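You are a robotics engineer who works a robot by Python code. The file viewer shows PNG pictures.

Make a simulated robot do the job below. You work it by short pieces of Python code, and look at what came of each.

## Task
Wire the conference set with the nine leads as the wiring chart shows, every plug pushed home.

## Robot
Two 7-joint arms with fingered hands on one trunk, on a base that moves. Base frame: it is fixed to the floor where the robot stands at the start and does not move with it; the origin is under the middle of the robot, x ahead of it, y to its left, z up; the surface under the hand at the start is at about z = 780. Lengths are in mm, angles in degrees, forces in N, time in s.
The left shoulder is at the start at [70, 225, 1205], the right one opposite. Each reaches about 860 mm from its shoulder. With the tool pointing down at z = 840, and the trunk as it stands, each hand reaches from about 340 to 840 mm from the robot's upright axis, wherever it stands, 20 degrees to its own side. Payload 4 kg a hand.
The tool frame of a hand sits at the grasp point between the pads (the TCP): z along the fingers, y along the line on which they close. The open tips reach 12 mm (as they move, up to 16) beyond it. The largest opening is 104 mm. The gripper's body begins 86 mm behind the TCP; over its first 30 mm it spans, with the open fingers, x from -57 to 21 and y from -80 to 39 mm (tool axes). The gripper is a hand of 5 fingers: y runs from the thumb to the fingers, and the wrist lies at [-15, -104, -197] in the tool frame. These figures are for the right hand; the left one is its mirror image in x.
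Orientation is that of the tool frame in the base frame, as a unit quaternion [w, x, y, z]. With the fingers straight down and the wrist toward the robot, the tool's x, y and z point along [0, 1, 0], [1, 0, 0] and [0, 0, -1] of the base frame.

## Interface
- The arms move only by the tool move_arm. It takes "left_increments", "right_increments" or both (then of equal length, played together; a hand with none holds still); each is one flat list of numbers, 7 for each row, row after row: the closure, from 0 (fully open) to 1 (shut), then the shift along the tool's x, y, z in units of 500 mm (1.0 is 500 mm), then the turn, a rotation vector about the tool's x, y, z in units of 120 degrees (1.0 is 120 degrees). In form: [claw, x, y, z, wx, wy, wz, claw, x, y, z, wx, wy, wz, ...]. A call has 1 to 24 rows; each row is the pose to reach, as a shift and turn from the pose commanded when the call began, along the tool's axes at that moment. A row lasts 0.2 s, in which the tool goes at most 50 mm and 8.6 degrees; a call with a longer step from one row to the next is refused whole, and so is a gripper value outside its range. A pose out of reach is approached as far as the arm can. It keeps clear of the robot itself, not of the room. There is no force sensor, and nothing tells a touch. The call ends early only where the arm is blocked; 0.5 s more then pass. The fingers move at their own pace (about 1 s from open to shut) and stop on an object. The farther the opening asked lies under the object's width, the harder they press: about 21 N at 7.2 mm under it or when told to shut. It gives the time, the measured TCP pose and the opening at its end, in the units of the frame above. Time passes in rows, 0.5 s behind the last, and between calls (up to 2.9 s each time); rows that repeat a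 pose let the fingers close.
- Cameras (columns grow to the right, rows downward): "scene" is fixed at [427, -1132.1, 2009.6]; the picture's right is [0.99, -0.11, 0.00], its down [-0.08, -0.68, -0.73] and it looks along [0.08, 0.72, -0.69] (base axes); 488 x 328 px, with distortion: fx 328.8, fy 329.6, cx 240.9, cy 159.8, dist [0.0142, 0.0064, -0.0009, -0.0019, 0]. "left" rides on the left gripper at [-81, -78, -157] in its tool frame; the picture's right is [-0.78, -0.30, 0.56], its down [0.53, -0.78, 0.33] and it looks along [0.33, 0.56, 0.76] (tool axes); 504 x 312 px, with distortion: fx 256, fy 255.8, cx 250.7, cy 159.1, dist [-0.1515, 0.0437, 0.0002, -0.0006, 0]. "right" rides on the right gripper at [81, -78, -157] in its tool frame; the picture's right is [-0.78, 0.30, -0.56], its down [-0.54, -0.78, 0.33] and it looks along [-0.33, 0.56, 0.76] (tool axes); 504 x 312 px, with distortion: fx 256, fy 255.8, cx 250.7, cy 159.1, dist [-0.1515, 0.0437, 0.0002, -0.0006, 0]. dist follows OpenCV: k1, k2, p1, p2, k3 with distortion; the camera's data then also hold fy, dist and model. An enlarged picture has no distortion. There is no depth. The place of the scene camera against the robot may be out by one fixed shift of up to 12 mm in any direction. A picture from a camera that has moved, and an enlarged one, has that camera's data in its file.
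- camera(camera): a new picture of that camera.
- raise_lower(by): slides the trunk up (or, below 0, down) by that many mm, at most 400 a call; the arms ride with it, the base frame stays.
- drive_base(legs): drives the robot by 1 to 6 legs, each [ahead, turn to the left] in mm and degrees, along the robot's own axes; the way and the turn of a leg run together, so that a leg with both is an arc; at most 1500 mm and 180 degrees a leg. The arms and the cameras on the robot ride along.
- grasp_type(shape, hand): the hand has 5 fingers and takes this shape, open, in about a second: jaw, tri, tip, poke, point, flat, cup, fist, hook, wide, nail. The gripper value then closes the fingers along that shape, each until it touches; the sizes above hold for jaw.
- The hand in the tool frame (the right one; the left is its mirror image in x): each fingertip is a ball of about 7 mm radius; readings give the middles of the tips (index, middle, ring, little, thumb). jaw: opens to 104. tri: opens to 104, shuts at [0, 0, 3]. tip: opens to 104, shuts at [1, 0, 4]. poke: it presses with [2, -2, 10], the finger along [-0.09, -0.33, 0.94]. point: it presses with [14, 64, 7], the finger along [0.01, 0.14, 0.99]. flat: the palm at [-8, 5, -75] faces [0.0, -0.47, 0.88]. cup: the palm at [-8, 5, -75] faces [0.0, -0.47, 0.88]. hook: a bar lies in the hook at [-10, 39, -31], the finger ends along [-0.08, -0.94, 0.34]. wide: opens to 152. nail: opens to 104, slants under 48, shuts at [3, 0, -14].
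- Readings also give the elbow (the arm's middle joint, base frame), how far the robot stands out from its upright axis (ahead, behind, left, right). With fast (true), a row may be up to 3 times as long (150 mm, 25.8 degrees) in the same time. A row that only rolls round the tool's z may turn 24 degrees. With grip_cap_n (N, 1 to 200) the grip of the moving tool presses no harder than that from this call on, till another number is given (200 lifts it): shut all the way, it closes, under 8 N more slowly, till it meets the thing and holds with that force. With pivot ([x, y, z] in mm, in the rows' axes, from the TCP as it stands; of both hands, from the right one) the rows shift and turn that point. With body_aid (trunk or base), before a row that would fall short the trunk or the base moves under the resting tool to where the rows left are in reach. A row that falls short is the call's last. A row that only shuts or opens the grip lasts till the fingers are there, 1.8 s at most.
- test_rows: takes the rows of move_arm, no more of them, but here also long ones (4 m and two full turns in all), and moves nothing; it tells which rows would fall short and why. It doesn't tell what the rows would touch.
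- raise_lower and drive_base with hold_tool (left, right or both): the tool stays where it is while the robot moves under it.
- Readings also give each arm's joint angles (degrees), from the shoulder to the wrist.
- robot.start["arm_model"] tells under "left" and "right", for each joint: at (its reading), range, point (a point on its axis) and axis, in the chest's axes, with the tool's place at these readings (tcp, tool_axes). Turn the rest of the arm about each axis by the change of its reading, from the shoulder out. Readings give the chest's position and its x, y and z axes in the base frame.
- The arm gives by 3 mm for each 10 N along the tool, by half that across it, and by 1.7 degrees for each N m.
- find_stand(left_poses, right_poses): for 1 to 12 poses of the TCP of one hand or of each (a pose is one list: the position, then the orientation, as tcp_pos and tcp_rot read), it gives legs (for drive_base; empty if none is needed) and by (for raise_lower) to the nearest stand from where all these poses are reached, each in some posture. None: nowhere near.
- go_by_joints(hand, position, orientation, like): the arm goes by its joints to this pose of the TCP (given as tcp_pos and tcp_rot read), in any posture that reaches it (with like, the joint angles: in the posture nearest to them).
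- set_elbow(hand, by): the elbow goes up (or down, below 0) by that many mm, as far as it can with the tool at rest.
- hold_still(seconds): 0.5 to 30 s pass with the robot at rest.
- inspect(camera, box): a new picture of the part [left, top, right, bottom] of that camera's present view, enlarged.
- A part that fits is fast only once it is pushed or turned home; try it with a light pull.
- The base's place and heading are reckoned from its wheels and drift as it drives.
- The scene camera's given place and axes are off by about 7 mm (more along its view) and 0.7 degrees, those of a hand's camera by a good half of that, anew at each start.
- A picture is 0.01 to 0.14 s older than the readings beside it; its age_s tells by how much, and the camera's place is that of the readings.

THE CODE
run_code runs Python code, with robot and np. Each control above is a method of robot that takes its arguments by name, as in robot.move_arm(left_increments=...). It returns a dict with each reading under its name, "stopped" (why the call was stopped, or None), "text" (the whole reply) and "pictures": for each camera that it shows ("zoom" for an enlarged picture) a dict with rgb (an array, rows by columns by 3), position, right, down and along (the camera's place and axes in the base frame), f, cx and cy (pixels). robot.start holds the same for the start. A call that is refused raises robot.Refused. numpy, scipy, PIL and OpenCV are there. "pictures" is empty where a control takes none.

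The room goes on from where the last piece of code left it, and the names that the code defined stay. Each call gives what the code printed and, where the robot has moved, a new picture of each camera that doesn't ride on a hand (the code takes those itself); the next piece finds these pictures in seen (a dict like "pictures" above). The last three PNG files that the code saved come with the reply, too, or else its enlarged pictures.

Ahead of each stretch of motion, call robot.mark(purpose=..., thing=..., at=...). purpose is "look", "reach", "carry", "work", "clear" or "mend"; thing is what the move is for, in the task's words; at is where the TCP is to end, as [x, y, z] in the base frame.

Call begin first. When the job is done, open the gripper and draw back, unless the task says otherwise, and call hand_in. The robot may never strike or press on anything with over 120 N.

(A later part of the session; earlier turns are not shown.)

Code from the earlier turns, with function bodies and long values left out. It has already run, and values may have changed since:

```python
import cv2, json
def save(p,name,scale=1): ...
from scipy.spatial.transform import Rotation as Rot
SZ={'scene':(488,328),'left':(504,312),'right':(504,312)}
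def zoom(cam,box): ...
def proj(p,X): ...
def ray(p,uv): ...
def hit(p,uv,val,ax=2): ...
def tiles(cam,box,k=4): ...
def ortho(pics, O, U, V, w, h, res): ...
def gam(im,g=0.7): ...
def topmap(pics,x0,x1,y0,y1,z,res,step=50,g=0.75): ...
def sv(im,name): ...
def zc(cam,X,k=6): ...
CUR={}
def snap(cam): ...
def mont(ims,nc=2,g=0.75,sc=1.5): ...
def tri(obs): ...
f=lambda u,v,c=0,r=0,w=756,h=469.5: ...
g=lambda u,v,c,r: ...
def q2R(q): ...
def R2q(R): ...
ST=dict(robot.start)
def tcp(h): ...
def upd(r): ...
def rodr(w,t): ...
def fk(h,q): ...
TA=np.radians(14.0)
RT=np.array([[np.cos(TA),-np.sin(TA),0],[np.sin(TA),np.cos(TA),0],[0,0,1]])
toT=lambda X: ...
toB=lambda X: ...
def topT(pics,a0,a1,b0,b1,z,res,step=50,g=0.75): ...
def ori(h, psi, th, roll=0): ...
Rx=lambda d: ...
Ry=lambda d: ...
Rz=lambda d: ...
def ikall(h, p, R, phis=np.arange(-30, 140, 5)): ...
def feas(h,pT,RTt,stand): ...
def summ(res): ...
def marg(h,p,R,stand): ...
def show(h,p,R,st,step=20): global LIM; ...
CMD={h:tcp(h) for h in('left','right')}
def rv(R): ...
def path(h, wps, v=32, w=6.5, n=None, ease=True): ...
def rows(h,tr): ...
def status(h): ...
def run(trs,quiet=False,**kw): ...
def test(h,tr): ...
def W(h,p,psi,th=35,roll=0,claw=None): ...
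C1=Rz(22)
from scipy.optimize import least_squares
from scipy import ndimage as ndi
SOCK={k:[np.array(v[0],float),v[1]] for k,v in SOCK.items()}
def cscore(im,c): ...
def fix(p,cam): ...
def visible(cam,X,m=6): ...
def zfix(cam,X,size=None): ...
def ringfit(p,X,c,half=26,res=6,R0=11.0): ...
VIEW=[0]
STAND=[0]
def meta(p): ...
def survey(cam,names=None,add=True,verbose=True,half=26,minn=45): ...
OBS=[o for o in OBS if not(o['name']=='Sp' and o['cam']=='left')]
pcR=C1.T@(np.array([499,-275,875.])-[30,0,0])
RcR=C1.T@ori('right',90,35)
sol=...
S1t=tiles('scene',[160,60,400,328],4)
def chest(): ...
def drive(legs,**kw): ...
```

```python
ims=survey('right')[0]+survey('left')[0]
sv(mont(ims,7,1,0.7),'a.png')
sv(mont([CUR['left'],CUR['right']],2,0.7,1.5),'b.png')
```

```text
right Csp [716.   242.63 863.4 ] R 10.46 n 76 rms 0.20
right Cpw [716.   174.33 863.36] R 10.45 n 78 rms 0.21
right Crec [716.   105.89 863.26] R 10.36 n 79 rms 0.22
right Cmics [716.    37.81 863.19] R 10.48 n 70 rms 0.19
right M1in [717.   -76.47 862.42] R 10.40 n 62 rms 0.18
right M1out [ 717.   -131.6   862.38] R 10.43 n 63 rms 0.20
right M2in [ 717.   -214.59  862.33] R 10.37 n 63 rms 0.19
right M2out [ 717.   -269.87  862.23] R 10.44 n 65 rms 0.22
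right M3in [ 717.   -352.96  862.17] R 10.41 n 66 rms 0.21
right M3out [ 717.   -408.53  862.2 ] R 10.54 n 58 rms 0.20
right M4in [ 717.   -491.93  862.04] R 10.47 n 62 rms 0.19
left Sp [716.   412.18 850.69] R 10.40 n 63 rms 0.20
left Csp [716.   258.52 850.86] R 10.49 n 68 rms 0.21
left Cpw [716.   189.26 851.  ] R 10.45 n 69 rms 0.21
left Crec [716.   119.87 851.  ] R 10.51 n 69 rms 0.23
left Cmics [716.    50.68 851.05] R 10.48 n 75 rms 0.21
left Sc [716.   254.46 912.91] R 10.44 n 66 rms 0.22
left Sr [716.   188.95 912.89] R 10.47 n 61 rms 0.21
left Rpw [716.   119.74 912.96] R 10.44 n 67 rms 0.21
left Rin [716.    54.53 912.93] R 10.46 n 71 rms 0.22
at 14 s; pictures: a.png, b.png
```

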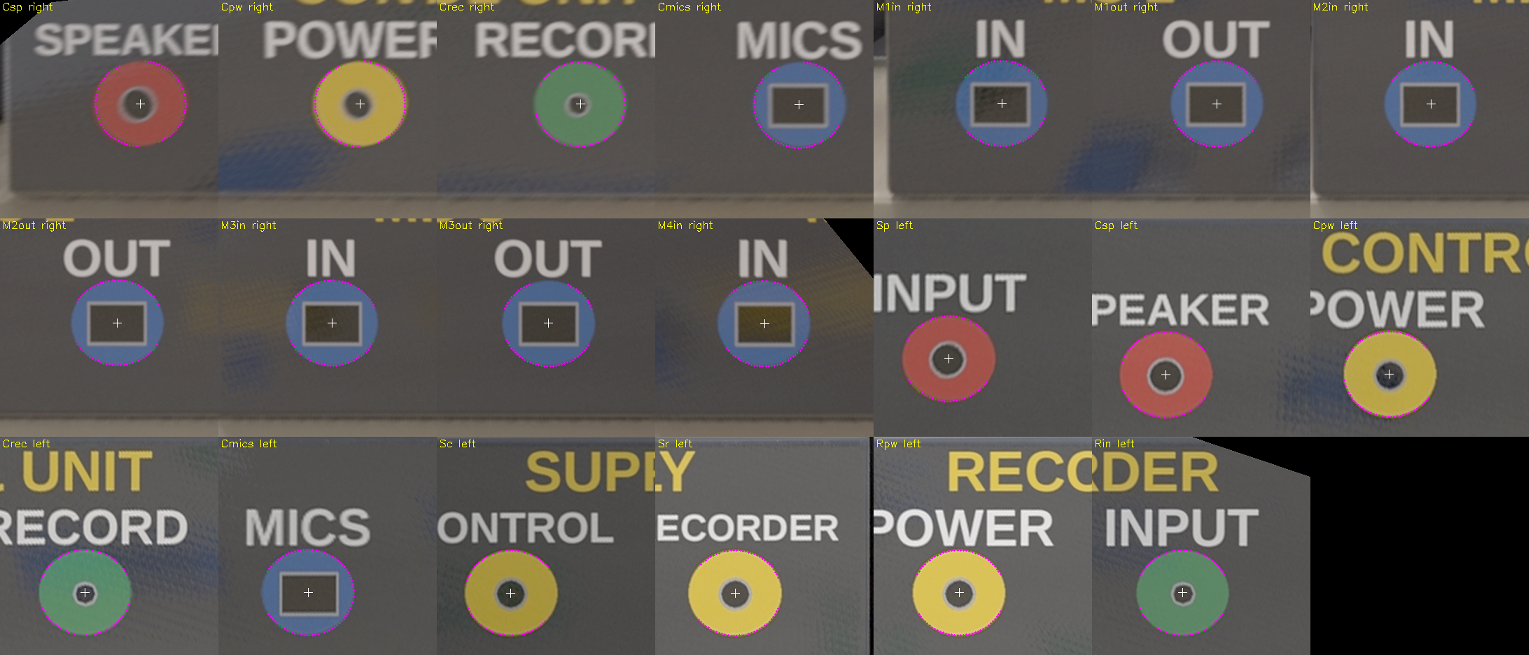

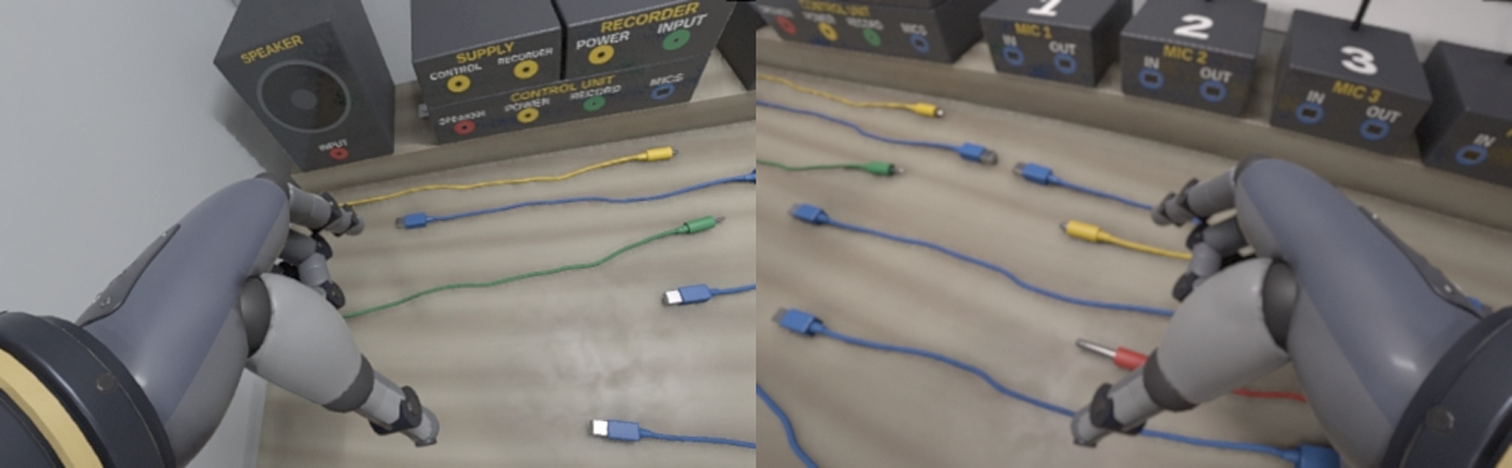

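```python
def camR(p): 
    M=np.stack([p['right'],p['down'],p['along']],1); u,_,vt=np.linalg.svd(M); return u@vt
def apply(p,d,Wd=None):
    # d: camera-frame correction (t mm, r deg); Wd: world (dx,dy,dyaw)
    R=camR(p); pos=p['position']+R@d[:3]; R=R@Rot.from_rotvec(d[3:6],degrees=True).as_matrix()
    if Wd is not None:
        Z=Rz(Wd[2]); pos=Z@pos+[Wd[0],Wd[1],0]; R=Z@R
    o=dict(p); o.update(position=pos,right=R[:,0],down=R[:,1],along=R[:,2]); return o
CORR={c:np.zeros(6) for c in SZ}; VC={}; STC={}
def fix(p,cam): return apply(p,CORR[cam])
from scipy.sparse import lil_matrix
def BA(verbose=True,keep=40):
    global TA,RT
    names=list(SOCK); views=sorted({o['view'] for o in OBS if o['cam']!='scene'})
    if len(views)>keep: views=views[:8]+views[-(keep-8):]
    obs=[o for o in OBS if o['cam']=='scene' or o['view'] in views]
    stands=sorted({o['stand'] for o in obs if o['cam']!='scene'}-{STAND[0]})
    x0=[TA*180/np.pi]+[v for n in names for v in SOCK[n][0]]; iC=len(x0); cams=['left','right','scene']
    for c in cams: x0+=list(CORR[c])
    iS=len(x0); x0+=[0.]*(3*len(stands)); iV=len(x0); x0+=[0.]*(6*len(views))
    grp={}
    for o in obs: grp.setdefault(o['view'],[]).append(o)
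    G=[]
    for v,os_ in grp.items():
        G.append((v,os_[0],np.array([names.index(o['name']) for o in os_]),np.array([[(o['uv'][0]-o['p']['cx'])/o['p']['f'],(o['uv'][1]-o['p']['cy'])/o['p']['f']] for o in os_]),np.array([o['p']['f'] for o in os_])))
    low=[i for i,n in enumerate(names) if n[0] in 'MC']; up=[names.index(n) for n in('Sc','Sr','Rpw','Rin')]
    def res(x,det=False):
        X=x[1:iC].reshape(-1,3); XB=X@Rz(x[0]).T; r=[]; D={}
        for v,o,idx,xy,f_ in G:
            c=o['cam']; d=x[iC+6*cams.index(c):][:6].copy(); Wd=None
            if c!='scene':
                d=d+x[iV+6*views.index(v):][:6]
                if o['stand'] in stands: Wd=x[iS+3*stands.index(o['stand']):][:3]
            p=apply(o['p'],d,Wd); Y=(XB[idx]-p['position'])@np.stack([p['right'],p['down'],p['along']],1)
            e=(Y[:,:2]/Y[:,2:]-xy)*f_[:,None]; D[v]=(c,e); r.append(e.ravel()/(0.35 if c=='scene' else 0.6))
        if det: return D
        r.append((X[:,0]-X[:,0].mean())/0.15); r.append((X[low,2]-X[low,2].mean())/0.15); r.append((X[up,2]-X[up,2].mean())/0.15)
        r.append(x[iC:iC+12]/np.tile([4,4,4,.45,.45,.45],2)); r.append(x[iC+12:iC+18]/[15,15,15,1,1,1])
        r.append(x[iS:iV]/np.tile([8,8,1.],len(stands))); r.append(x[iV:]/np.tile([.7,.7,.7,.13,.13,.13],len(views)))
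        return np.concatenate(r)
    f_=least_squares(res,np.array(x0),loss='soft_l1',f_scale=2.0,x_scale='jac',max_nfev=25); x=f_.x
    TA=np.radians(x[0]); RT=Rz(x[0])
    for i,n in enumerate(names): SOCK[n][0]=x[1+3*i:4+3*i].copy()
    for i,c in enumerate(cams): CORR[c]=x[iC+6*i:iC+6*i+6].copy()
    for i,v in enumerate(views): VC[v]=x[iV+6*i:iV+6*i+6].copy()
    sd=np.sqrt(np.diag(np.linalg.inv(f_.jac.T@f_.jac)))
    print('TA %.2f'%x[0],'stands',x[iS:iV])
    for i,c in enumerate(cams): print(c,CORR[c],'+-',sd[iC+6*i:iC+6*i+6])
    if verbose:
        for i,n in enumerate(names): print(n,SOCK[n][0],sd[1+3*i:4+3*i])
        for v,(c,e) in res(x,True).items(): print(v,c,len(e),'rms %.2f'%np.sqrt((e**2).mean()),VC.get(v))
BA()
```

```text
TA 14.05 stands [-1.41  1.17  0.16]
left [-0.26 -3.2  -8.18  0.17 -0.03 -0.05] +- [2.19 2.48 2.87 0.16 0.16 0.17]
right [-2.14  1.87  0.65 -0.09 -0.2  -0.21] +- [2.13 2.52 2.85 0.24 0.15 0.19]
scene [ 0.72  1.21 -2.85  0.04 -0.    0.38] +- [6.52 4.96 7.27 0.16 0.2  0.21]
Sp [716.31 406.34 859.19] [3.45 4.21 2.62]
Csp [716.26 252.82 859.45] [3.45 3.55 2.56]
Cpw [716.3  183.35 859.44] [3.45 3.35 2.55]
Crec [716.29 113.75 859.44] [3.45 3.18 2.55]
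Cmics [716.27  44.3  859.49] [3.45 3.06 2.56]
Sc [716.24 248.95 921.53] [3.45 3.5  2.39]
Sr [716.21 183.35 921.57] [3.44 3.3  2.39]
Rpw [716.28 113.79 921.55] [3.44 3.14 2.39]
Rin [716.23  48.26 921.58] [3.44 3.02 2.39]
M1in [716.31 -72.14 859.4 ] [3.45 2.89 2.55]
M1out [ 716.26 -127.83  859.45] [3.45 2.86 2.55]
M2in [ 716.27 -211.21  859.44] [3.45 2.86 2.56]
M2out [ 716.26 -266.89  859.45] [3.45 2.89 2.55]
M3in [ 716.26 -350.32  859.45] [3.45 2.99 2.56]
M3out [ 716.29 -406.05  859.48] [3.45 3.08 2.55]
M4in [ 716.28 -489.52  859.43] [3.45 3.25 2.55]
M4out [ 716.25 -545.31  859.44] [3.45 3.37 2.56]
M5in [ 716.28 -629.14  859.48] [3.45 3.6  2.56]
M5out [ 716.26 -684.96  859.44] [3.45 3.78 2.56]
4 scene 19 rms 0.15 None
5 left 12 rms 0.15 [-0.35  0.07 -0.01 -0.02 -0.05 -0.04]
6 right 9 rms 0.12 [ 0.59  0.49  0.07 -0.11  0.06 -0.01]
7 left 6 rms 0.07 [ 0.01  0.11  0.3  -0.07 -0.04 -0.04]
8 left 6 rms 0.08 [-0.19 -0.21 -0.21  0.06 -0.05  0.03]
9 right 2 rms 0.15 [-0.34  0.02 -0.19  0.03 -0.13 -0.07]
10 right 11 rms 0.15 [-0.27 -0.28  0.14  0.04  0.    0.06]
11 left 9 rms 0.15 [ 0.52 -0.09 -0.25 -0.01  0.25  0.04]
at 14 s; pictures: none, as the robot has not moved
```

```python
from scipy.spatial import ConvexHull
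DIM={'r':dict(rb=6.5,Lb=26.,rp=3.15,Lp=28.),'y':dict(rb=6.5,Lb=26.,rp=2.75,Lp=9.),'g':dict(rb=6.5,Lb=26.,rp=1.75,Lp=14.),'b':dict(wb=8.,hb=5.5,Lb=26.,wp=6.,hp=4.,Lp=13.)}
_a=np.radians(np.arange(0,360,10))
def circ(s,r): return np.stack([np.full(len(_a),s),r*np.cos(_a),r*np.sin(_a)],1)
def rrect(s,w,h,r):
    o=[]
    for k,(sx,sy) in enumerate([(1,1),(-1,1),(-1,-1),(1,-1)]):
        for t in np.radians(90*k+np.array([0,30,60,90])): o.append([s,sx*(w-r)+r*np.cos(t),sy*(h-r)+r*np.sin(t)])
    return np.array(o)
def parts(c,D=None):
    D=D or DIM[c]; L=D['Lb']
    if c=='b':
        body=np.vstack([rrect(0,D['wb']-1,D['hb']-1,.5),rrect(-.3,D['wb']-.3,D['hb']-.3,1.1),rrect(-1.2,D['wb'],D['hb'],1.4),rrect(-L+1.2,D['wb'],D['hb'],1.4),rrect(-L+.3,D['wb']-.3,D['hb']-.3,1.1),rrect(-L,D['wb']-1,D['hb']-1,.5)])
        pin=np.vstack([rrect(0,D['wp'],D['hp'],.3),rrect(D['Lp']-1.5,D['wp'],D['hp'],.3),rrect(D['Lp'],D['wp']-1.,D['hp']-1.,.3)])
    else:
        body=np.vstack([circ(0,D['rb']),circ(-L,D['rb'])]); pin=np.vstack([circ(0,D['rp']),circ(D['Lp']-D['rp']*.7,D['rp']),circ(D['Lp'],D['rp']*.5)])
    return body,pin,np.vstack([circ(-L,3.9),circ(-L-10,2.8)])
def PR(x): return RT@Rz(x[3])@Ry(-x[4])@Rx(x[5])     # x=(a,b,z,yaw,pitch up,roll) of the body's front face, table frame
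def pw(x,V): return toB(x[:3])+V@PR(x).T
def nscore(im,c):
    im=im.astype(np.float32); return cscore(im,c)/(im.mean(-1)+35)
def hullpts(p,x,V,sp):
    uv=proj(p,pw(x,V)); hv=ConvexHull(uv).vertices; I=[];J=[];T=[];N=[]; acc=0
    for i,j in zip(hv,np.roll(hv,-1)):
        e=uv[j]-uv[i]; l=np.linalg.norm(e); n=np.array([e[1],-e[0]])/l
        while acc<l: I.append(i);J.append(j);T.append(acc/l);N.append(n); acc+=sp
        acc-=l
    return np.array(I),np.array(J),np.array(T)[:,None],np.array(N),uv[hv]
def edges(p,x,c,rng,D,usepin=True):
    ps=parts(c,D); sc=p['f']/((toB(x[:3])-p['position'])@p['along']); sp=max(1.2,sc*0.9)
    H=[hullpts(p,x,V,sp) for V in ps]; out=[]
    if '_s'+c not in p: p['_s'+c]=ndi.gaussian_filter(nscore(p['rgb'],c),0.7); p['_g']=ndi.gaussian_filter(np.asarray(p['rgb'],np.float32),(.7,.7,0))
    Hh,Ww=p['rgb'].shape[:2]
    for k in ((0,1) if usepin else (0,)):
        I,J,T,N,_=H[k]; V=ps[k]; uv=proj(p,pw(x,V[I]*(1-T)+V[J]*T)); ok=(uv[:,0]>3)&(uv[:,0]<Ww-4)&(uv[:,1]>3)&(uv[:,1]<Hh-4)
        for k2 in range(3):
            if k2!=k:
                poly=H[k2][4].astype(np.float32); ok&=np.array([cv2.pointPolygonTest(poly,(float(u),float(v)),True)<-(0.5*sc if k2 else 0.8*sc) for u,v in uv])
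        r_=max(2.0,rng*sc*(1 if k==0 else 0.7)); t=np.arange(-r_,r_+.01,0.25); S=uv[:,None]+t[None,:,None]*N[:,None]; co=[S[...,1],S[...,0]]
        if k==0:
            v=ndi.map_coordinates(p['_s'+c],co,order=3,mode='nearest'); gr=-np.gradient(v,axis=1)*4; thr=0.035
            ins=ndi.map_coordinates(p['_s'+c],[(uv-N*(r_*.5+1.0*sc))[:,1],(uv-N*(r_*.5+1.0*sc))[:,0]],order=1,mode='nearest'); ok&=ins>0.2
        else:
            v=np.stack([ndi.map_coordinates(p['_g'][...,ch],co,order=3,mode='nearest') for ch in range(3)],-1); gr=np.linalg.norm(np.gradient(v,axis=1),axis=-1)*4; thr=4
            gr=np.sqrt(gr*thr)*np.exp(-0.5*(t/(0.7*r_))**2)
        m=gr.argmax(1); ok&=(gr.max(1)>thr)&(m>0)&(m<len(t)-1)
        out.append(dict(k=k,I=I[ok],J=J[ok],T=T[ok],N=N[ok],uv=(uv+t[m][:,None]*N)[ok],sc=sc))
    return out
def fitplug(pics,c,x0,sig,dims=(),rngs=(3,2,1.2,.8),xp=None,extra=None,usepin=True):
    # sig: prior sigmas on the six pose values
    x=np.array(x0,float); xp=np.array(x0 if xp is None else xp,float); D=dict(DIM[c]); sig=np.array(sig,float)
    for it,rng in enumerate(rngs):
        E=[(p,e) for p in pics for e in edges(p,x,c,rng,D,usepin and rng<1.5)]
        def res(y):
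            DD=dict(D); DD.update(zip(dims,y[6:])); ps=parts(c,DD); r=[]
            for p,e in E:
                V=ps[e['k']]; uv=proj(p,pw(y,V[e['I']]*(1-e['T'])+V[e['J']]*e['T'])); r.append(((uv-e['uv'])*e['N']).sum(1)/(max(0.45,0.12*e['sc'])*rng/0.8*(1 if e['k']==0 else 1.4)))
            return np.concatenate(r)
        def full(y):
            r=res(y); r=np.sign(r)*np.sqrt(np.log1p(r*r))*0.5
            return np.r_[r,(y[:6]-xp)/sig,(y[6:]-[DIM[c][d] for d in dims])/1.5,extra(y) if extra else []]
        f_=least_squares(full,np.r_[x,[D[d] for d in dims]],x_scale='jac',max_nfev=30); x=f_.x[:6]; D.update(zip(dims,f_.x[6:]))
    sd=np.sqrt(np.diag(np.linalg.inv(f_.jac.T@f_.jac)))
    return x,sd,D,E
def overlay(p,x,c,E=(),D=None,size=60,out=500,ctr=None,marks=(),g=0.7):
    Xc=pw(x,np.array([[DIM[c]['Lp']/2-11,0,0]]))[0] if ctr is None else toB(ctr)
    u,v=proj(p,Xc); sc=p['f']/((Xc-p['position'])@p['along']); k=out/(size*sc)
    M=np.array([[k,0,out/2-k*u],[0,k,out*0.4-k*v]]); im=np.ascontiguousarray(gam(cv2.warpAffine(np.asarray(p['rgb']),M,(out,int(out*.8)),flags=cv2.INTER_CUBIC),g))
    tf=lambda uv:np.round((np.atleast_2d(uv)@M[:,:2].T+M[:,2])*16).astype(np.int32)
    for V in parts(c,D)[:2]:
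        uv=proj(p,pw(x,V)); cv2.polylines(im,[tf(uv[ConvexHull(uv).vertices])],True,(0,255,255),1,cv2.LINE_AA,4)
    for p2,e in E:
        if p2 is p:
            for q_ in tf(e['uv']) if len(e['uv']) else []: cv2.circle(im,tuple(int(t) for t in q_),16,(255,0,255),-1,cv2.LINE_AA,4)
    for V in marks: cv2.polylines(im,[tf(proj(p,V))],True,(255,255,0),1,cv2.LINE_AA,4)
    return im
def coarse(pics,c,x0,rng=12,yr=15):
    # template search for a plug lying on the table
    res=3; half=40+rng; im=ortho(pics,toB([x0[0]+half,x0[1]+half,x0[2]+1]),toB([0,-1,0]),toB([-1,0,0]),2*half,2*half,res)
    s=np.clip(nscore(im,c),0,0.35); best=None; yy,xx=np.mgrid[-36*res:36*res+1,-36*res:36*res+1]; A=-yy/res; B=-xx/res; w=DIM[c].get('wb',DIM[c].get('rb')); L=DIM[c]['Lb']
    for yaw in x0[3]+np.arange(-yr,yr+.1,3):
        cs,sn=np.cos(np.radians(yaw)),np.sin(np.radians(yaw)); u=A*cs+B*sn; v=-A*sn+B*cs
        k=((u<0)&(u>-L)&(abs(v)<w)).astype(np.float32)-(((u>0)&(u<8)&(abs(v)<w+3))|((u<0)&(u>-L)&(abs(v)>w+1)&(abs(v)<w+5))).astype(np.float32)
        m=cv2.filter2D(s,-1,k,borderType=cv2.BORDER_CONSTANT); c0=half*res; sub=m[c0-rng*res:c0+rng*res+1,c0-rng*res:c0+rng*res+1]; i,j=np.unravel_index(sub.argmax(),sub.shape)
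        if best is None or sub.max()>best[0]: best=(sub.max(),x0[0]+rng-i/res,x0[1]+rng-j/res,yaw)
    return np.array([best[1],best[2],x0[2],best[3],0,0])
def loc(cam,names=None,verbose=False,minn=45,add=True):
    # localise a camera on the rings it sees now; returns its corrected 6-vector
    n0=len(OBS); ims,o=survey(cam,names,add=True,verbose=False,half=20,minn=minn); os_=OBS[n0:]
    if not add or cam=='scene': del OBS[n0:]
    d0=CORR[cam]
    if os_:
        sg=np.array([.9,.9,.9,.15,.15,.15])*(0.2 if cam=='scene' else 1)
        def res(d): return np.r_[np.concatenate([proj(apply(o['p'],d0+d),toB(SOCK[o['name']][0]))-o['uv'] for o in os_])/0.4,d/sg]
        f_=least_squares(res,np.zeros(6),loss='soft_l1'); d0=d0+f_.x
        if verbose: print(cam,'loc on',[o['name'] for o in os_],f_.x,'res px',np.abs(f_.fun[:-6]*0.4).max().round(2))
    elif verbose: print(cam,'no rings')
    LOC[cam]=d0; return d0
LOC={}
def shot(cam,XT,size=70): return apply(zfix(cam,toB(XT),size),LOC[cam])
for c in SZ: loc(c,verbose=True,add=False)
ims=[]
for nm,c,x0,cams,dims in [('RL','r',[499,-247,786,90,0,0],('right','scene'),('rb','Lb','rp','Lp')),('Y1R','y',[688,32,786,-90,0,0],('right','left','scene'),('rb','Lb','rp','Lp')),('GR','g',[597,20,786,-80,0,0],('right','left','scene'),('rb','Lb','rp','Lp')),('B3L','b',[522,72,786,90,0,0],('right','left','scene'),('wb','hb','Lb','wp','hp','Lp'))]:
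    pics=[shot(cam,x0[:3]) for cam in cams]; x=coarse(pics[:1],c,x0)
    x,sd,D,E=fitplug(pics,c,x,[5,5,5,10,5,.01 if c!='b' else 3],dims,rngs=(3,2,1.4,1.4,1,.8)); print(nm,x,sd,{k:round(v,2) for k,v in D.items()})
    ims+=[overlay(p,x,c,E,D,size=70 if c=='r' else 55) for p in pics]
sv(mont(ims,3,1,1),'a.png')
```

```text
scene loc on ['Sp', 'Csp', 'Cpw', 'Crec', 'Cmics', 'Sc', 'Sr', 'Rpw', 'Rin', 'M1in', 'M1out', 'M2in', 'M2out', 'M3in', 'M3out', 'M4in', 'M4out', 'M5in', 'M5out'] [-0.01 -0.02  0.05 -0.    0.    0.  ] res px 0.58
left loc on ['Sp', 'Csp', 'Cpw', 'Crec', 'Cmics', 'Sc', 'Sr', 'Rpw', 'Rin'] [ 0.55 -0.49 -0.47 -0.07  0.23  0.06] res px 0.58
right loc on ['Csp', 'Cpw', 'Crec', 'Cmics', 'M1in', 'M1out', 'M2in', 'M2out', 'M3in', 'M3out', 'M4in'] [-0.31 -0.29  0.09  0.04  0.01  0.06] res px 0.44
RL [ 496.19 -255.39  790.8    89.32   -2.08   -0.  ] [0.36 0.26 1.21 0.96 3.14 0.01 0.06 1.06 0.05 0.63] {'rb': np.float64(6.26), 'Lb': np.float64(25.79), 'rp': np.float64(3.15), 'Lp': np.float64(28.29)}
Y1R [ 679.35   30.47  790.58 -115.47   -0.78   -0.  ] [0.23 0.16 0.48 1.13 1.6  0.01 0.11 0.39 0.44 1.5 ] {'rb': np.float64(5.78), 'Lb': np.float64(25.48), 'rp': np.float64(2.97), 'Lp': np.float64(9.0)}
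GR [595.12  18.48 792.04 -80.78  -0.1    0.  ] [0.07 0.12 0.11 0.31 0.48 0.01 0.03 0.21 0.08 0.23] {'rb': np.float64(6.13), 'Lb': np.float64(25.21), 'rp': np.float64(1.69), 'Lp': np.float64(13.66)}
B3L [522.3   78.29 789.87  94.03   1.62  -0.86] [0.25 1.19 0.64 0.67 1.66 1.6  0.12 0.19 1.18 0.36 0.9  1.21] {'wb': np.float64(6.11), 'hb': np.float64(6.55), 'Lb': np.float64(27.3), 'wp': np.float64(5.19), 'hp': np.float64(4.06), 'Lp': np.float64(13.39)}
at 14 s; pictures: a.png
```

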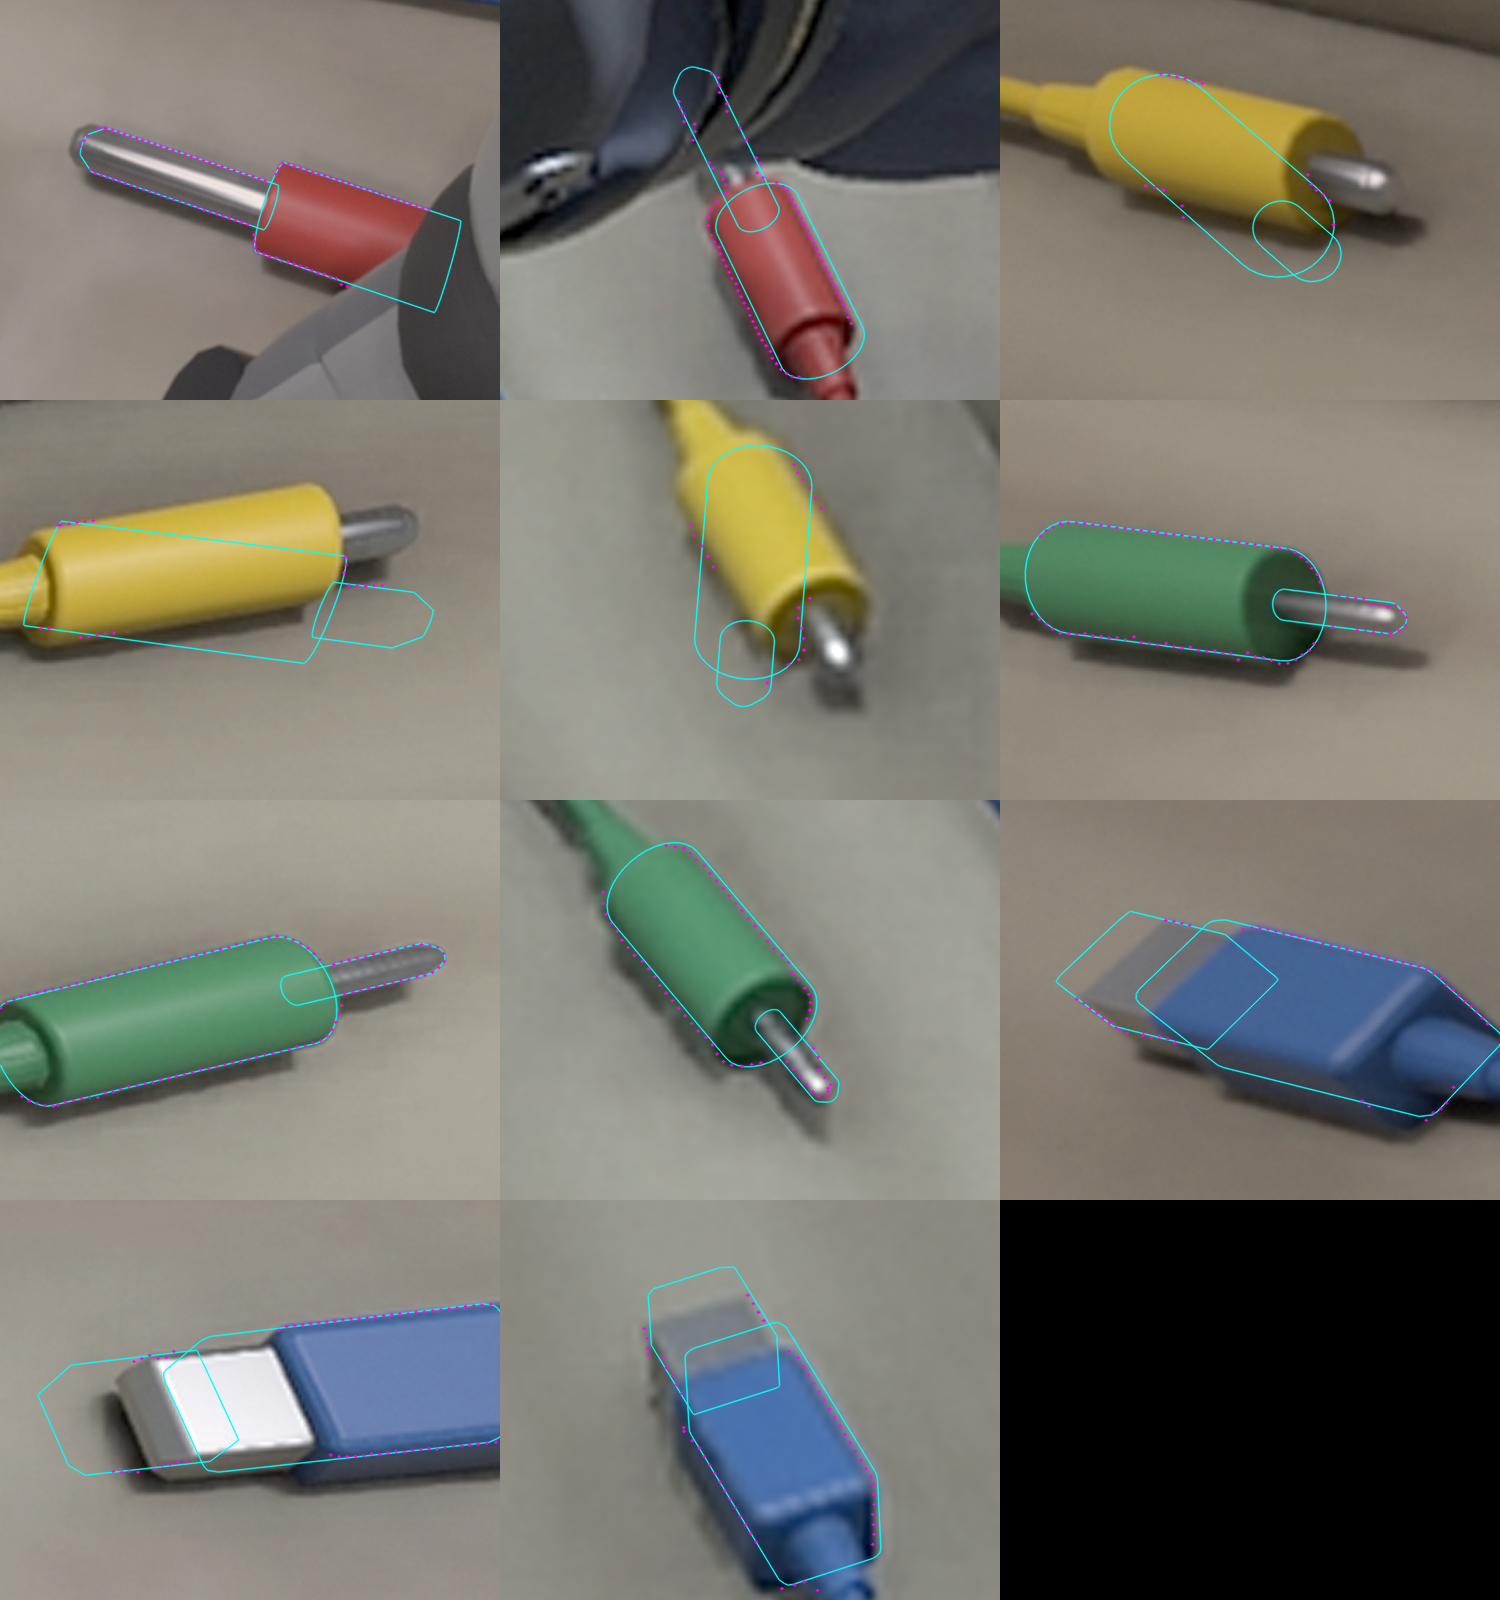

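```python
def nscore(im,c):
    im=im.astype(np.float32); s=cscore(im,c)/(im.mean(-1)+15)
    return {'y':(s-0.3)*0.6,'r':(s-0.1)*0.6,'g':s*1.2,'b':(s+0.1)*0.8}[c]
for c in 'ryg': DIM[c].update(rb=6.15,Lb=25.2)
DIM['r']['Lp']=29.5; DIM['g'].update(Lp=13.7,rp=1.72)
ZP=792.
ims=[]
for nm,c,x0,cams,dims in [('RL','r',[497,-255,ZP,90,0,0],('right','scene'),('rb','rp','Lp')),('Y1R','y',[688,32,ZP,-90,0,0],('left','right','scene'),('rb','Lb','rp','Lp')),('B3L','b',[522,72,ZP,90,0,0],('left','right','scene'),('wb','hb','Lb','wp','hp','Lp')),('B1R','b',[640,-62,ZP,-90,0,0],('right','left','scene'),('wb','hb','Lb','wp','hp','Lp'))]:
    pics=[shot(cam,x0[:3]) for cam in cams]; x=coarse(pics[:1],c,x0)
    x,sd,D,E=fitplug(pics,c,x,[5,5,2,10,3,.01 if c!='b' else 3],dims,rngs=(3,2,1.4,1.4,1,.8)); print(nm,x,sd,{k:round(float(v),2) for k,v in D.items()})
    ims+=[overlay(p,x,c,E,D,size=70 if c=='r' else 55) for p in pics]
sv(mont(ims,3,1,1),'a.png')
```

```text
RL [ 496.19 -251.16  790.84   90.26    0.94   -0.  ] [0.38 0.27 1.27 0.78 2.56 0.01 0.05 0.05 1.47] {'rb': 6.25, 'Lb': 25.2, 'rp': 3.13, 'Lp': 29.7}
Y1R [687.33  29.44 792.4  -90.38  -0.1    0.  ] [0.13 0.15 0.14 0.54 0.58 0.01 0.04 0.26 0.13 0.23] {'rb': 6.3, 'Lb': 25.37, 'rp': 2.65, 'Lp': 8.99}
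B3L [520.87  71.7  791.95  92.24  -0.72   2.38] [0.06 0.21 0.12 0.22 0.5  1.07 0.08 0.15 0.28 0.09 0.24 0.27] {'wb': 7.12, 'hb': 6.45, 'Lb': 24.6, 'wp': 5.71, 'hp': 3.63, 'Lp': 13.41}
B1R [639.72 -64.21 792.81 -91.89   1.51   0.9 ] [0.26 0.33 0.32 0.74 0.88 1.38 0.09 0.12 0.36 0.13 0.17 0.31] {'wb': 7.23, 'hb': 6.13, 'Lb': 24.85, 'wp': 6.31, 'hp': 3.52, 'Lp': 13.48}
at 14 s; pictures: a.png
```

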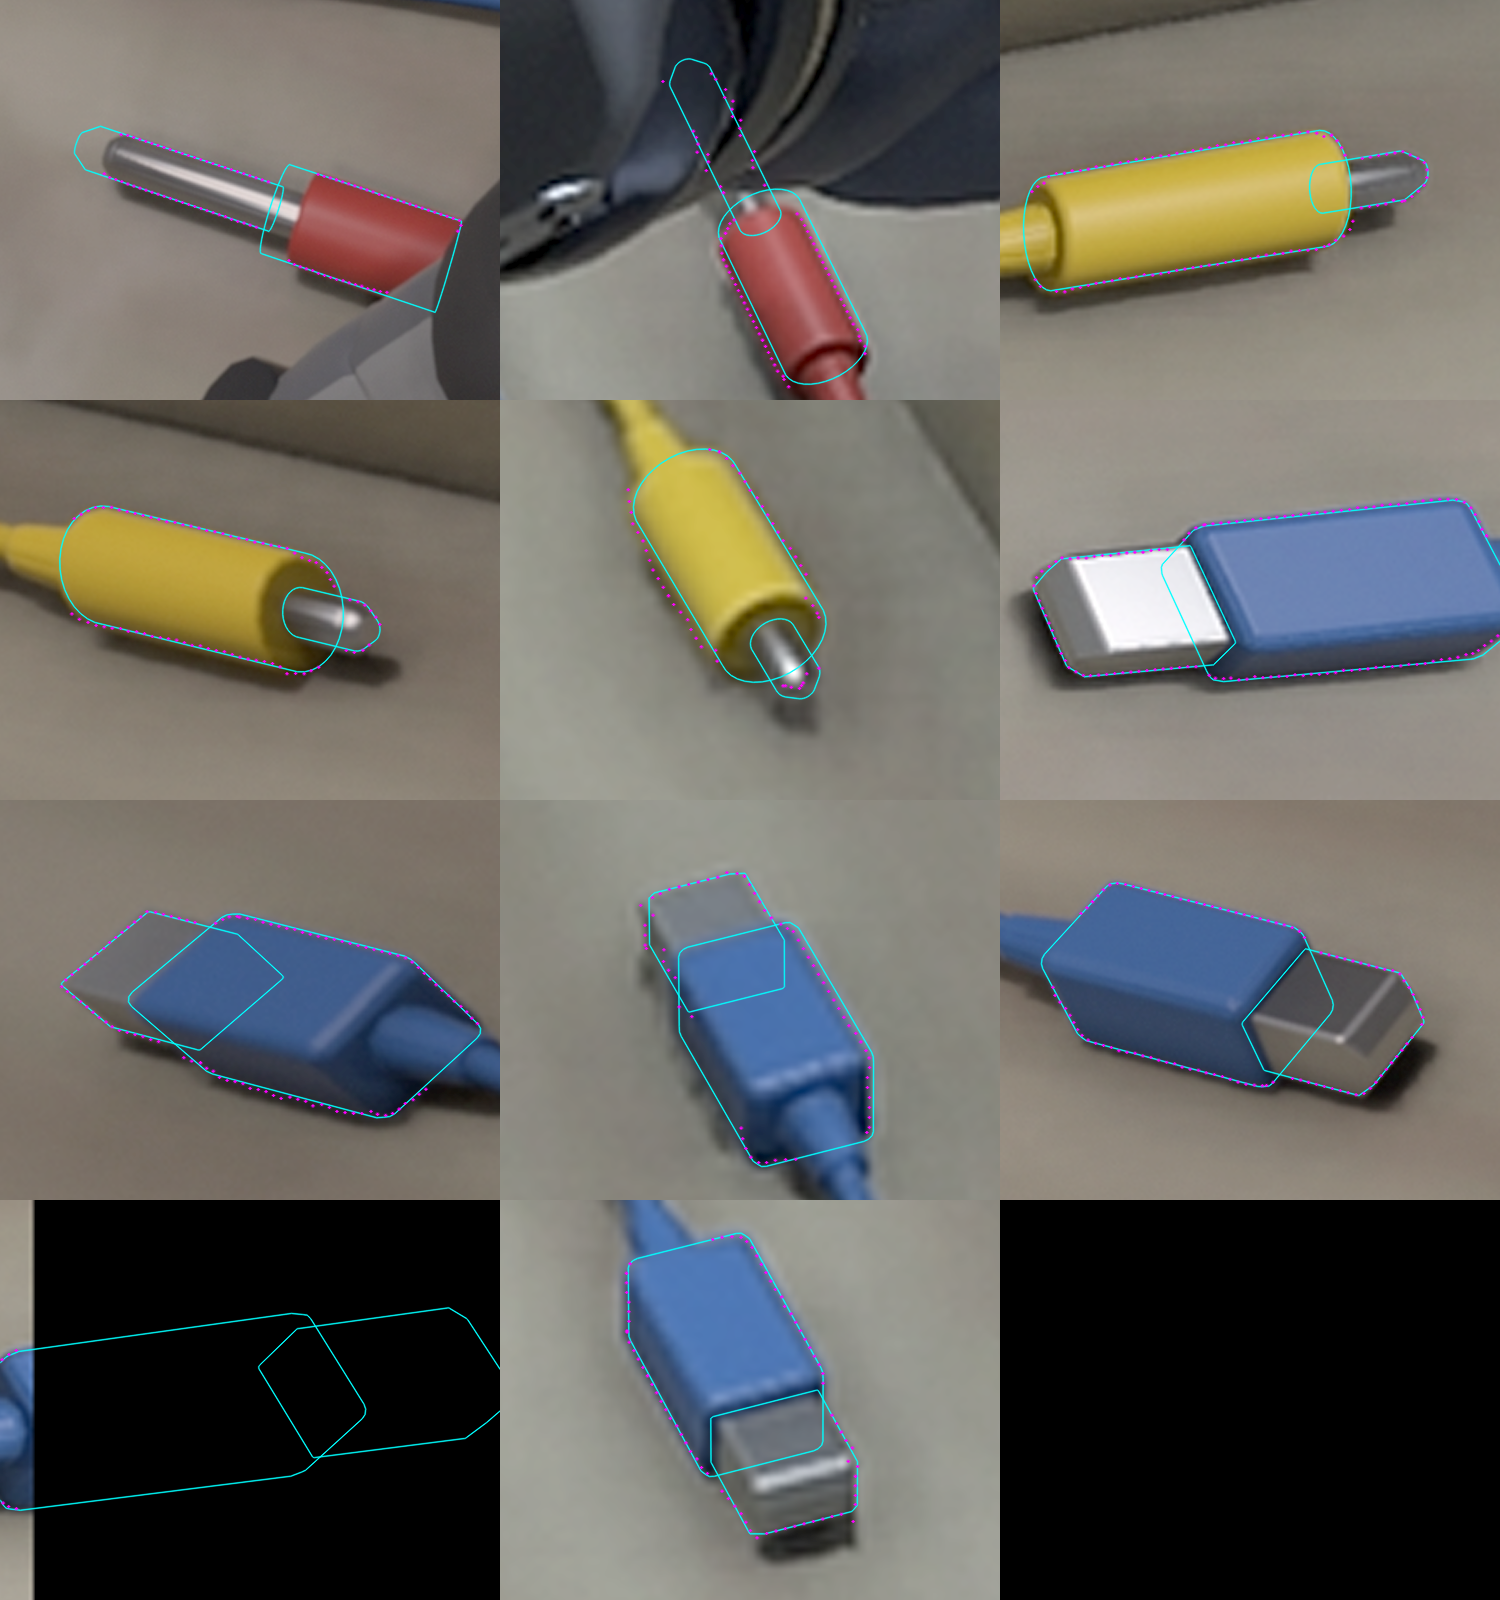

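```python
DIM['b'].update(wb=7.2,hb=6.25,Lb=25.,wp=5.95,hp=3.65,Lp=13.4); DIM['y'].update(rb=6.25,rp=2.7,Lp=9.); DIM['r'].update(rb=6.25,rp=3.14,Lp=29.8); DIM['g'].update(rb=6.2); ZP=792.3
def coarse(pics,c,x0,rng=12,yr=15):
    res=3; half=40+rng; im=ortho(pics,toB([x0[0]+half,x0[1]+half,x0[2]]),toB([0,-1,0]),toB([-1,0,0]),2*half,2*half,res)
    s=np.clip(nscore(im,c),0,0.3); best=None; yy,xx=np.mgrid[-36*res:36*res+1,-36*res:36*res+1]; A=-yy/res; B=-xx/res; w=DIM[c].get('wb',DIM[c].get('rb')); L=DIM[c]['Lb']
    for yaw in x0[3]+np.arange(-yr,yr+.1,3):
        cs,sn=np.cos(np.radians(yaw)),np.sin(np.radians(yaw)); u=A*cs+B*sn; v=-A*sn+B*cs
        k=((u<0)&(u>-L)&(abs(v)<w))*(1+2.0*(u>-8))-3.0*((u>0)&(u<8)&(abs(v)<w+3))-1.0*((u<0)&(u>-L)&(abs(v)>w+1)&(abs(v)<w+5))
        m=cv2.filter2D(s,-1,k.astype(np.float32),borderType=cv2.BORDER_CONSTANT); c0=half*res; sub=m[c0-rng*res:c0+rng*res+1,c0-rng*res:c0+rng*res+1]; i,j=np.unravel_index(sub.argmax(),sub.shape)
        if best is None or sub.max()>best[0]: best=(sub.max(),x0[0]+rng-i/res,x0[1]+rng-j/res,yaw)
    return np.array([best[1],best[2],x0[2],best[3],0,0])
def ball(p,X,r):
    d=X-p['position']; d/=np.linalg.norm(d); u=np.cross(d,[0,0,1.]); u/=np.linalg.norm(u); v=np.cross(d,u)
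    return X+r*(np.outer(np.cos(_a),u)+np.outer(np.sin(_a),v))
def tipview(h,cam,size=40):
    p0,R0_=tcp(h); ims=[]
    for i in (0,4):
        X=p0+R0_@np.array(ST[h+'_fingertips'][i]); p=fix(zfix(cam,X,60),cam)
        ims.append(overlay(p,[0,0,0,0,0,0],'g',size=size,ctr=toT(X),marks=[ball(p,X,7.),ball(p,X,.3)],g=0.6))
    return ims
print(ST['right_fingertips'],ST['left_fingertips'])
sv(mont(tipview('right','right')+tipview('left','left')+tipview('right','scene',60)+tipview('left','scene',60),4,1,.78),'a.png')
```

```text
[[-0.4, 57.4, 2.0], [-9.0, -3.9, -47.1], [-24.2, -6.5, -55.6], [-36.6, -7.8, -61.8], [-0.1, -59.5, 2.6]] [[1.2, 58.5, 1.4], [9.6, -4.6, -47.0], [25.1, -7.0, -55.1], [36.2, -8.4, -60.6], [-0.3, -60.3, 2.1]]
at 14 s; pictures: a.png
```

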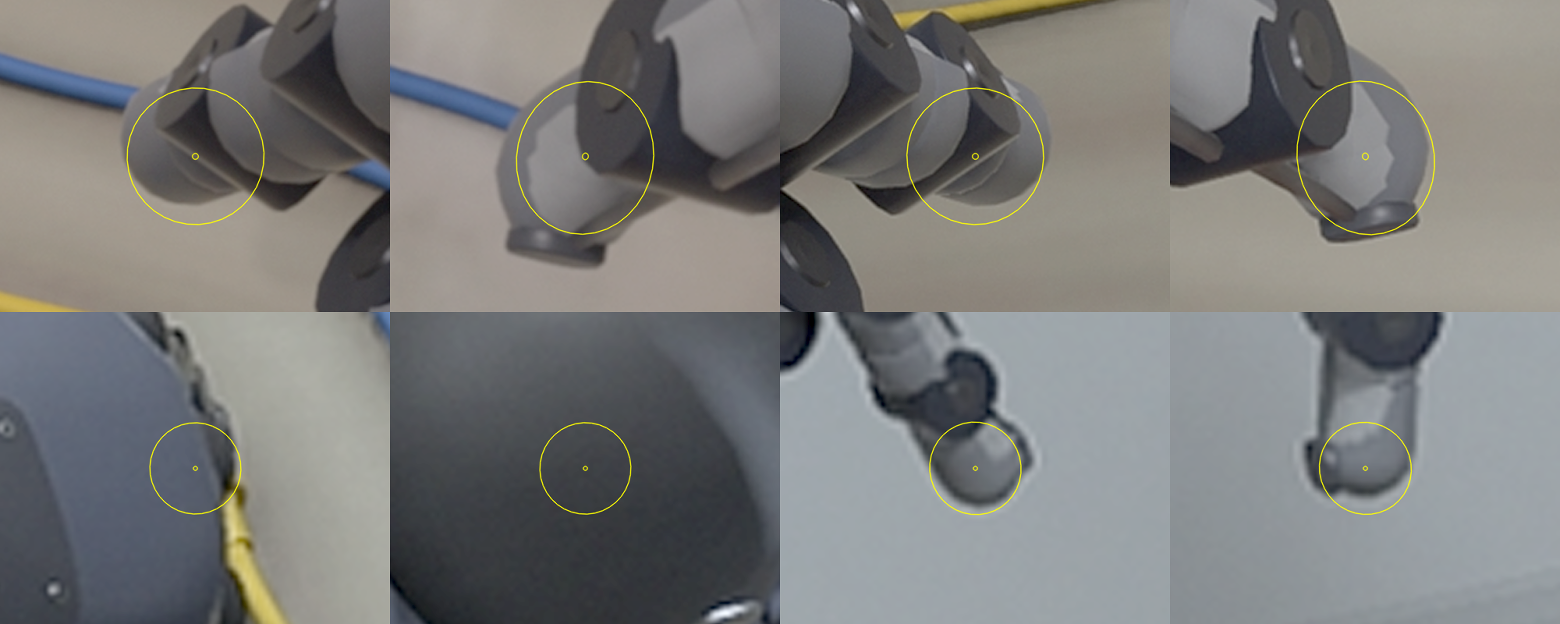

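```python
def find(c,x0,cams,yr=15,rng=12,sz=1.0,roll=0):
    pics=[shot(cam,x0[:3]) for cam in cams if visible(cam,toB(x0[:3]),3)]; x=coarse(pics[:1],c,list(x0)+[0]*(6-len(x0)),rng,yr); x[5]=roll
    x,sd,D,E=fitplug(pics,c,x,[5,5,sz,10,2,.01 if c!='b' else 2],rngs=(3,2,1.4,1,.8)); print('plug',x,'+-',sd,[len(e['I']) for p,e in E])
    return x,[overlay(p,x,c,E,size=75 if c=='r' else 60) for p in pics]
x,ims=find('r',[497,-255,ZP,90],['right'],sz=.3); xRL=x
PC={'right':np.array([.5,0,4.5]),'left':np.array([-.5,0,4.5])}
def grasp_pose(h,x,back=15,th=35,dz=0,roll=0,dy=0):
    R=RT@ori(h,x[3],th,roll); d=RT@Rz(x[3])@[1,0,0]; P=toB([x[0],x[1],ZP+0.7+dz])-back*d+RT@Rz(x[3])@[0,dy,0]
    return P-R@PC[h],R
p,R=grasp_pose('right',x,dz=12)
robot.mark(purpose='reach',thing='red lead, first plug',at=[float(v) for v in grasp_pose('right',x)[0]])
r=run({'right':path('right',[(p+[0,0,25],R,0.70),(p,R,0.72)],v=16)}); print(ST['right_fingertips'])
loc('right',verbose=True); x,ims=find('r',xRL,['right'],sz=.3,rng=5,yr=3)
sv(mont(ims+[CUR['right']]+tipview('right','right'),2,1,1.3),'a.png')
```

```text
plug [ 495.77 -255.53  792.25   89.8    -0.33   -0.  ] +- [0.1  0.11 0.29 0.34 1.03 0.01] [45, 65]
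right t=15.4 T=[ 495.75 -274.31  807.6 ] meas-cmd(T)=[ 0.04 -0.79 -0.8 ] rot(T)=[-0.05 -0.26 -0.05] w=30.4 q=[-38  25  41 112  75 -55   1] elbowT=[  82. -381.  963.]
[[1.2, 14.6, 1.5], [-9.4, -3.7, -49.4], [-24.3, -6.3, -56.3], [-36.1, -8.3, -63.4], [1.2, -17.1, 0.5]]
right loc on ['M2out', 'M3in', 'M3out'] [-1.29  0.53 -1.25 -0.03  0.01 -0.1 ] res px 0.25
plug [ 495.37 -256.28  792.16   90.14   -0.61    0.  ] +- [0.13 0.11 0.28 0.37 0.79 0.01] [51, 64]
at 15 s; pictures: scene, a.png
```

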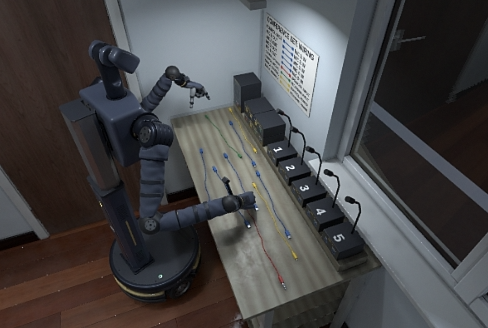

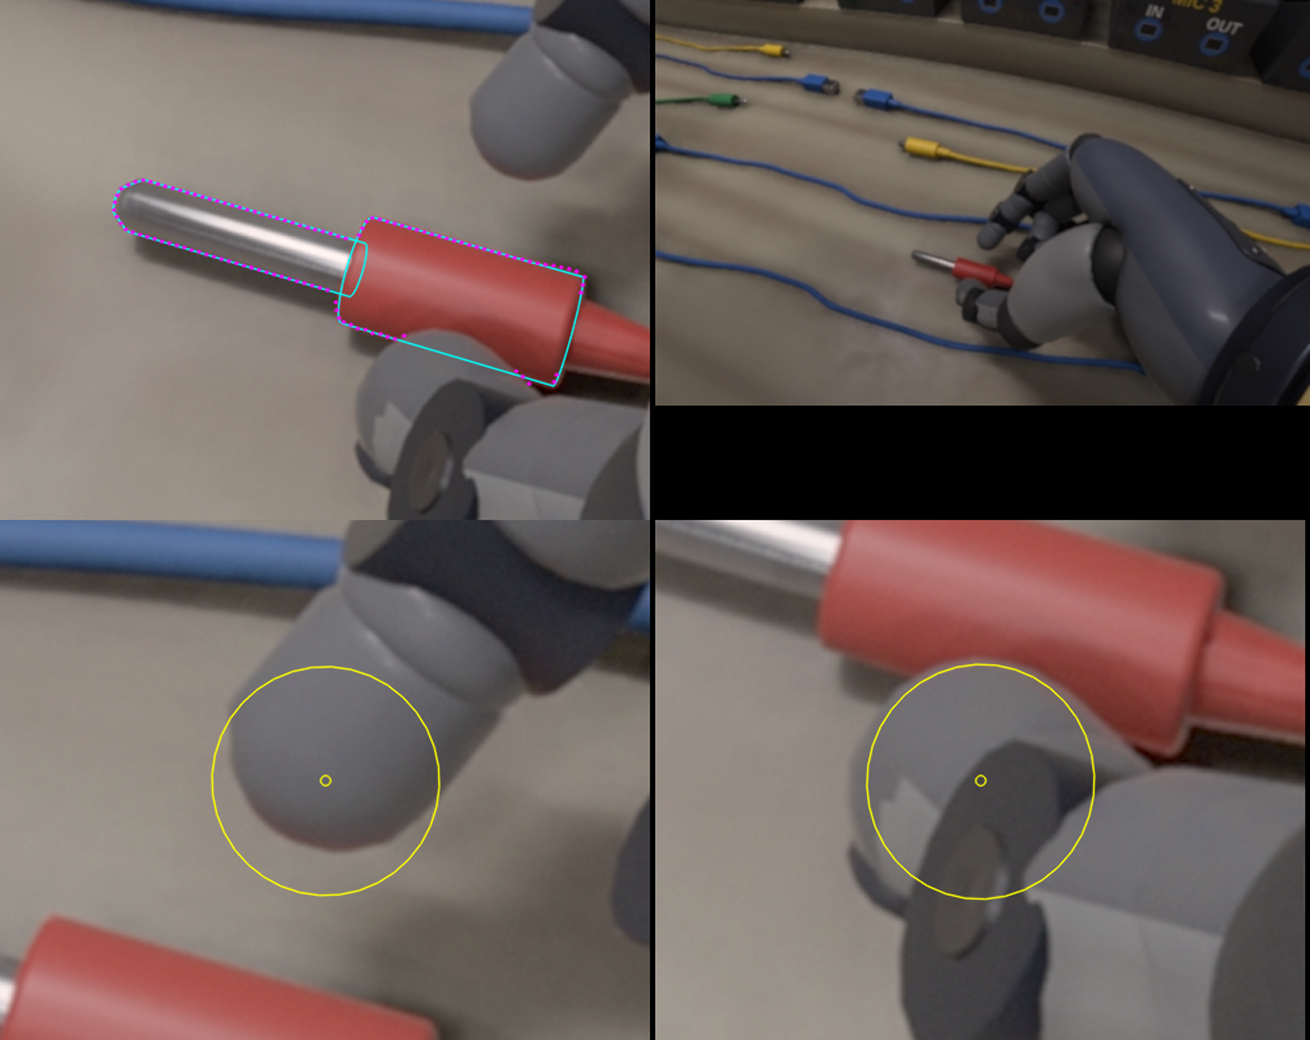

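```python
BA(False); print(SOCK['M3in'][0])
ZP=792.3+SOCK['M3in'][0][2]-859.45
LOC['right']=CORR['right']+VC[VIEW[0]]
x,ims=find('r',[*xRL[:2],ZP,90],['right'],sz=.3,rng=5,yr=3); xRL=x
PC={'right':np.array([1,-.3,2.]),'left':np.array([-1,-.3,2.])}
p,R=grasp_pose('right',x,dz=-1.0)
r=run({'right':path('right',[(p,R,0.72)],v=6,ease=False)}); print(ST['right_fingertips'])
snap('right'); LOC['right']=CORR['right']
x,ims=find('r',xRL,['right'],sz=5,rng=5,yr=3)
sv(mont(ims+[CUR['right']]+tipview('right','right'),2,1,1.3),'a.png')
```

```text
TA 14.07 stands [-0.99  1.21  0.22]
left [-0.15 -1.94 -4.72  0.02  0.01 -0.03] +- [2.06 2.43 2.82 0.16 0.15 0.17]
right [-2.53  3.99  4.72 -0.17 -0.26 -0.23] +- [2.12 2.5  2.93 0.22 0.14 0.18]
scene [ 7.39  8.94 -1.34  0.19 -0.19  0.39] +- [6.59 4.81 6.97 0.16 0.2  0.21]
[ 718.27 -350.72  853.25]
plug [ 496.55 -256.29  786.06   90.29   -0.31    0.  ] +- [0.13 0.1  0.28 0.37 0.8  0.01] [51, 64]
right t=16.7 T=[ 497.09 -275.25  792.1 ] meas-cmd(T)=[ 0.15 -1.99  5.24] rot(T)=[-0.03 -0.33  0.19] w=29.6 q=[-36  24  40 109  76 -54  -2] elbowT=[  86. -380.  959.]
[[1.7, 21.0, 3.2], [-8.6, -3.8, -47.5], [-24.9, -7.8, -56.5], [-36.5, -8.1, -62.5], [0.6, -23.5, 3.2]]
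plug [ 495.24 -256.31  785.29   89.86   -0.44    0.  ] +- [0.26 0.15 0.57 0.4  0.83 0.01] [68, 65]
at 17 s; pictures: scene, a.png
```

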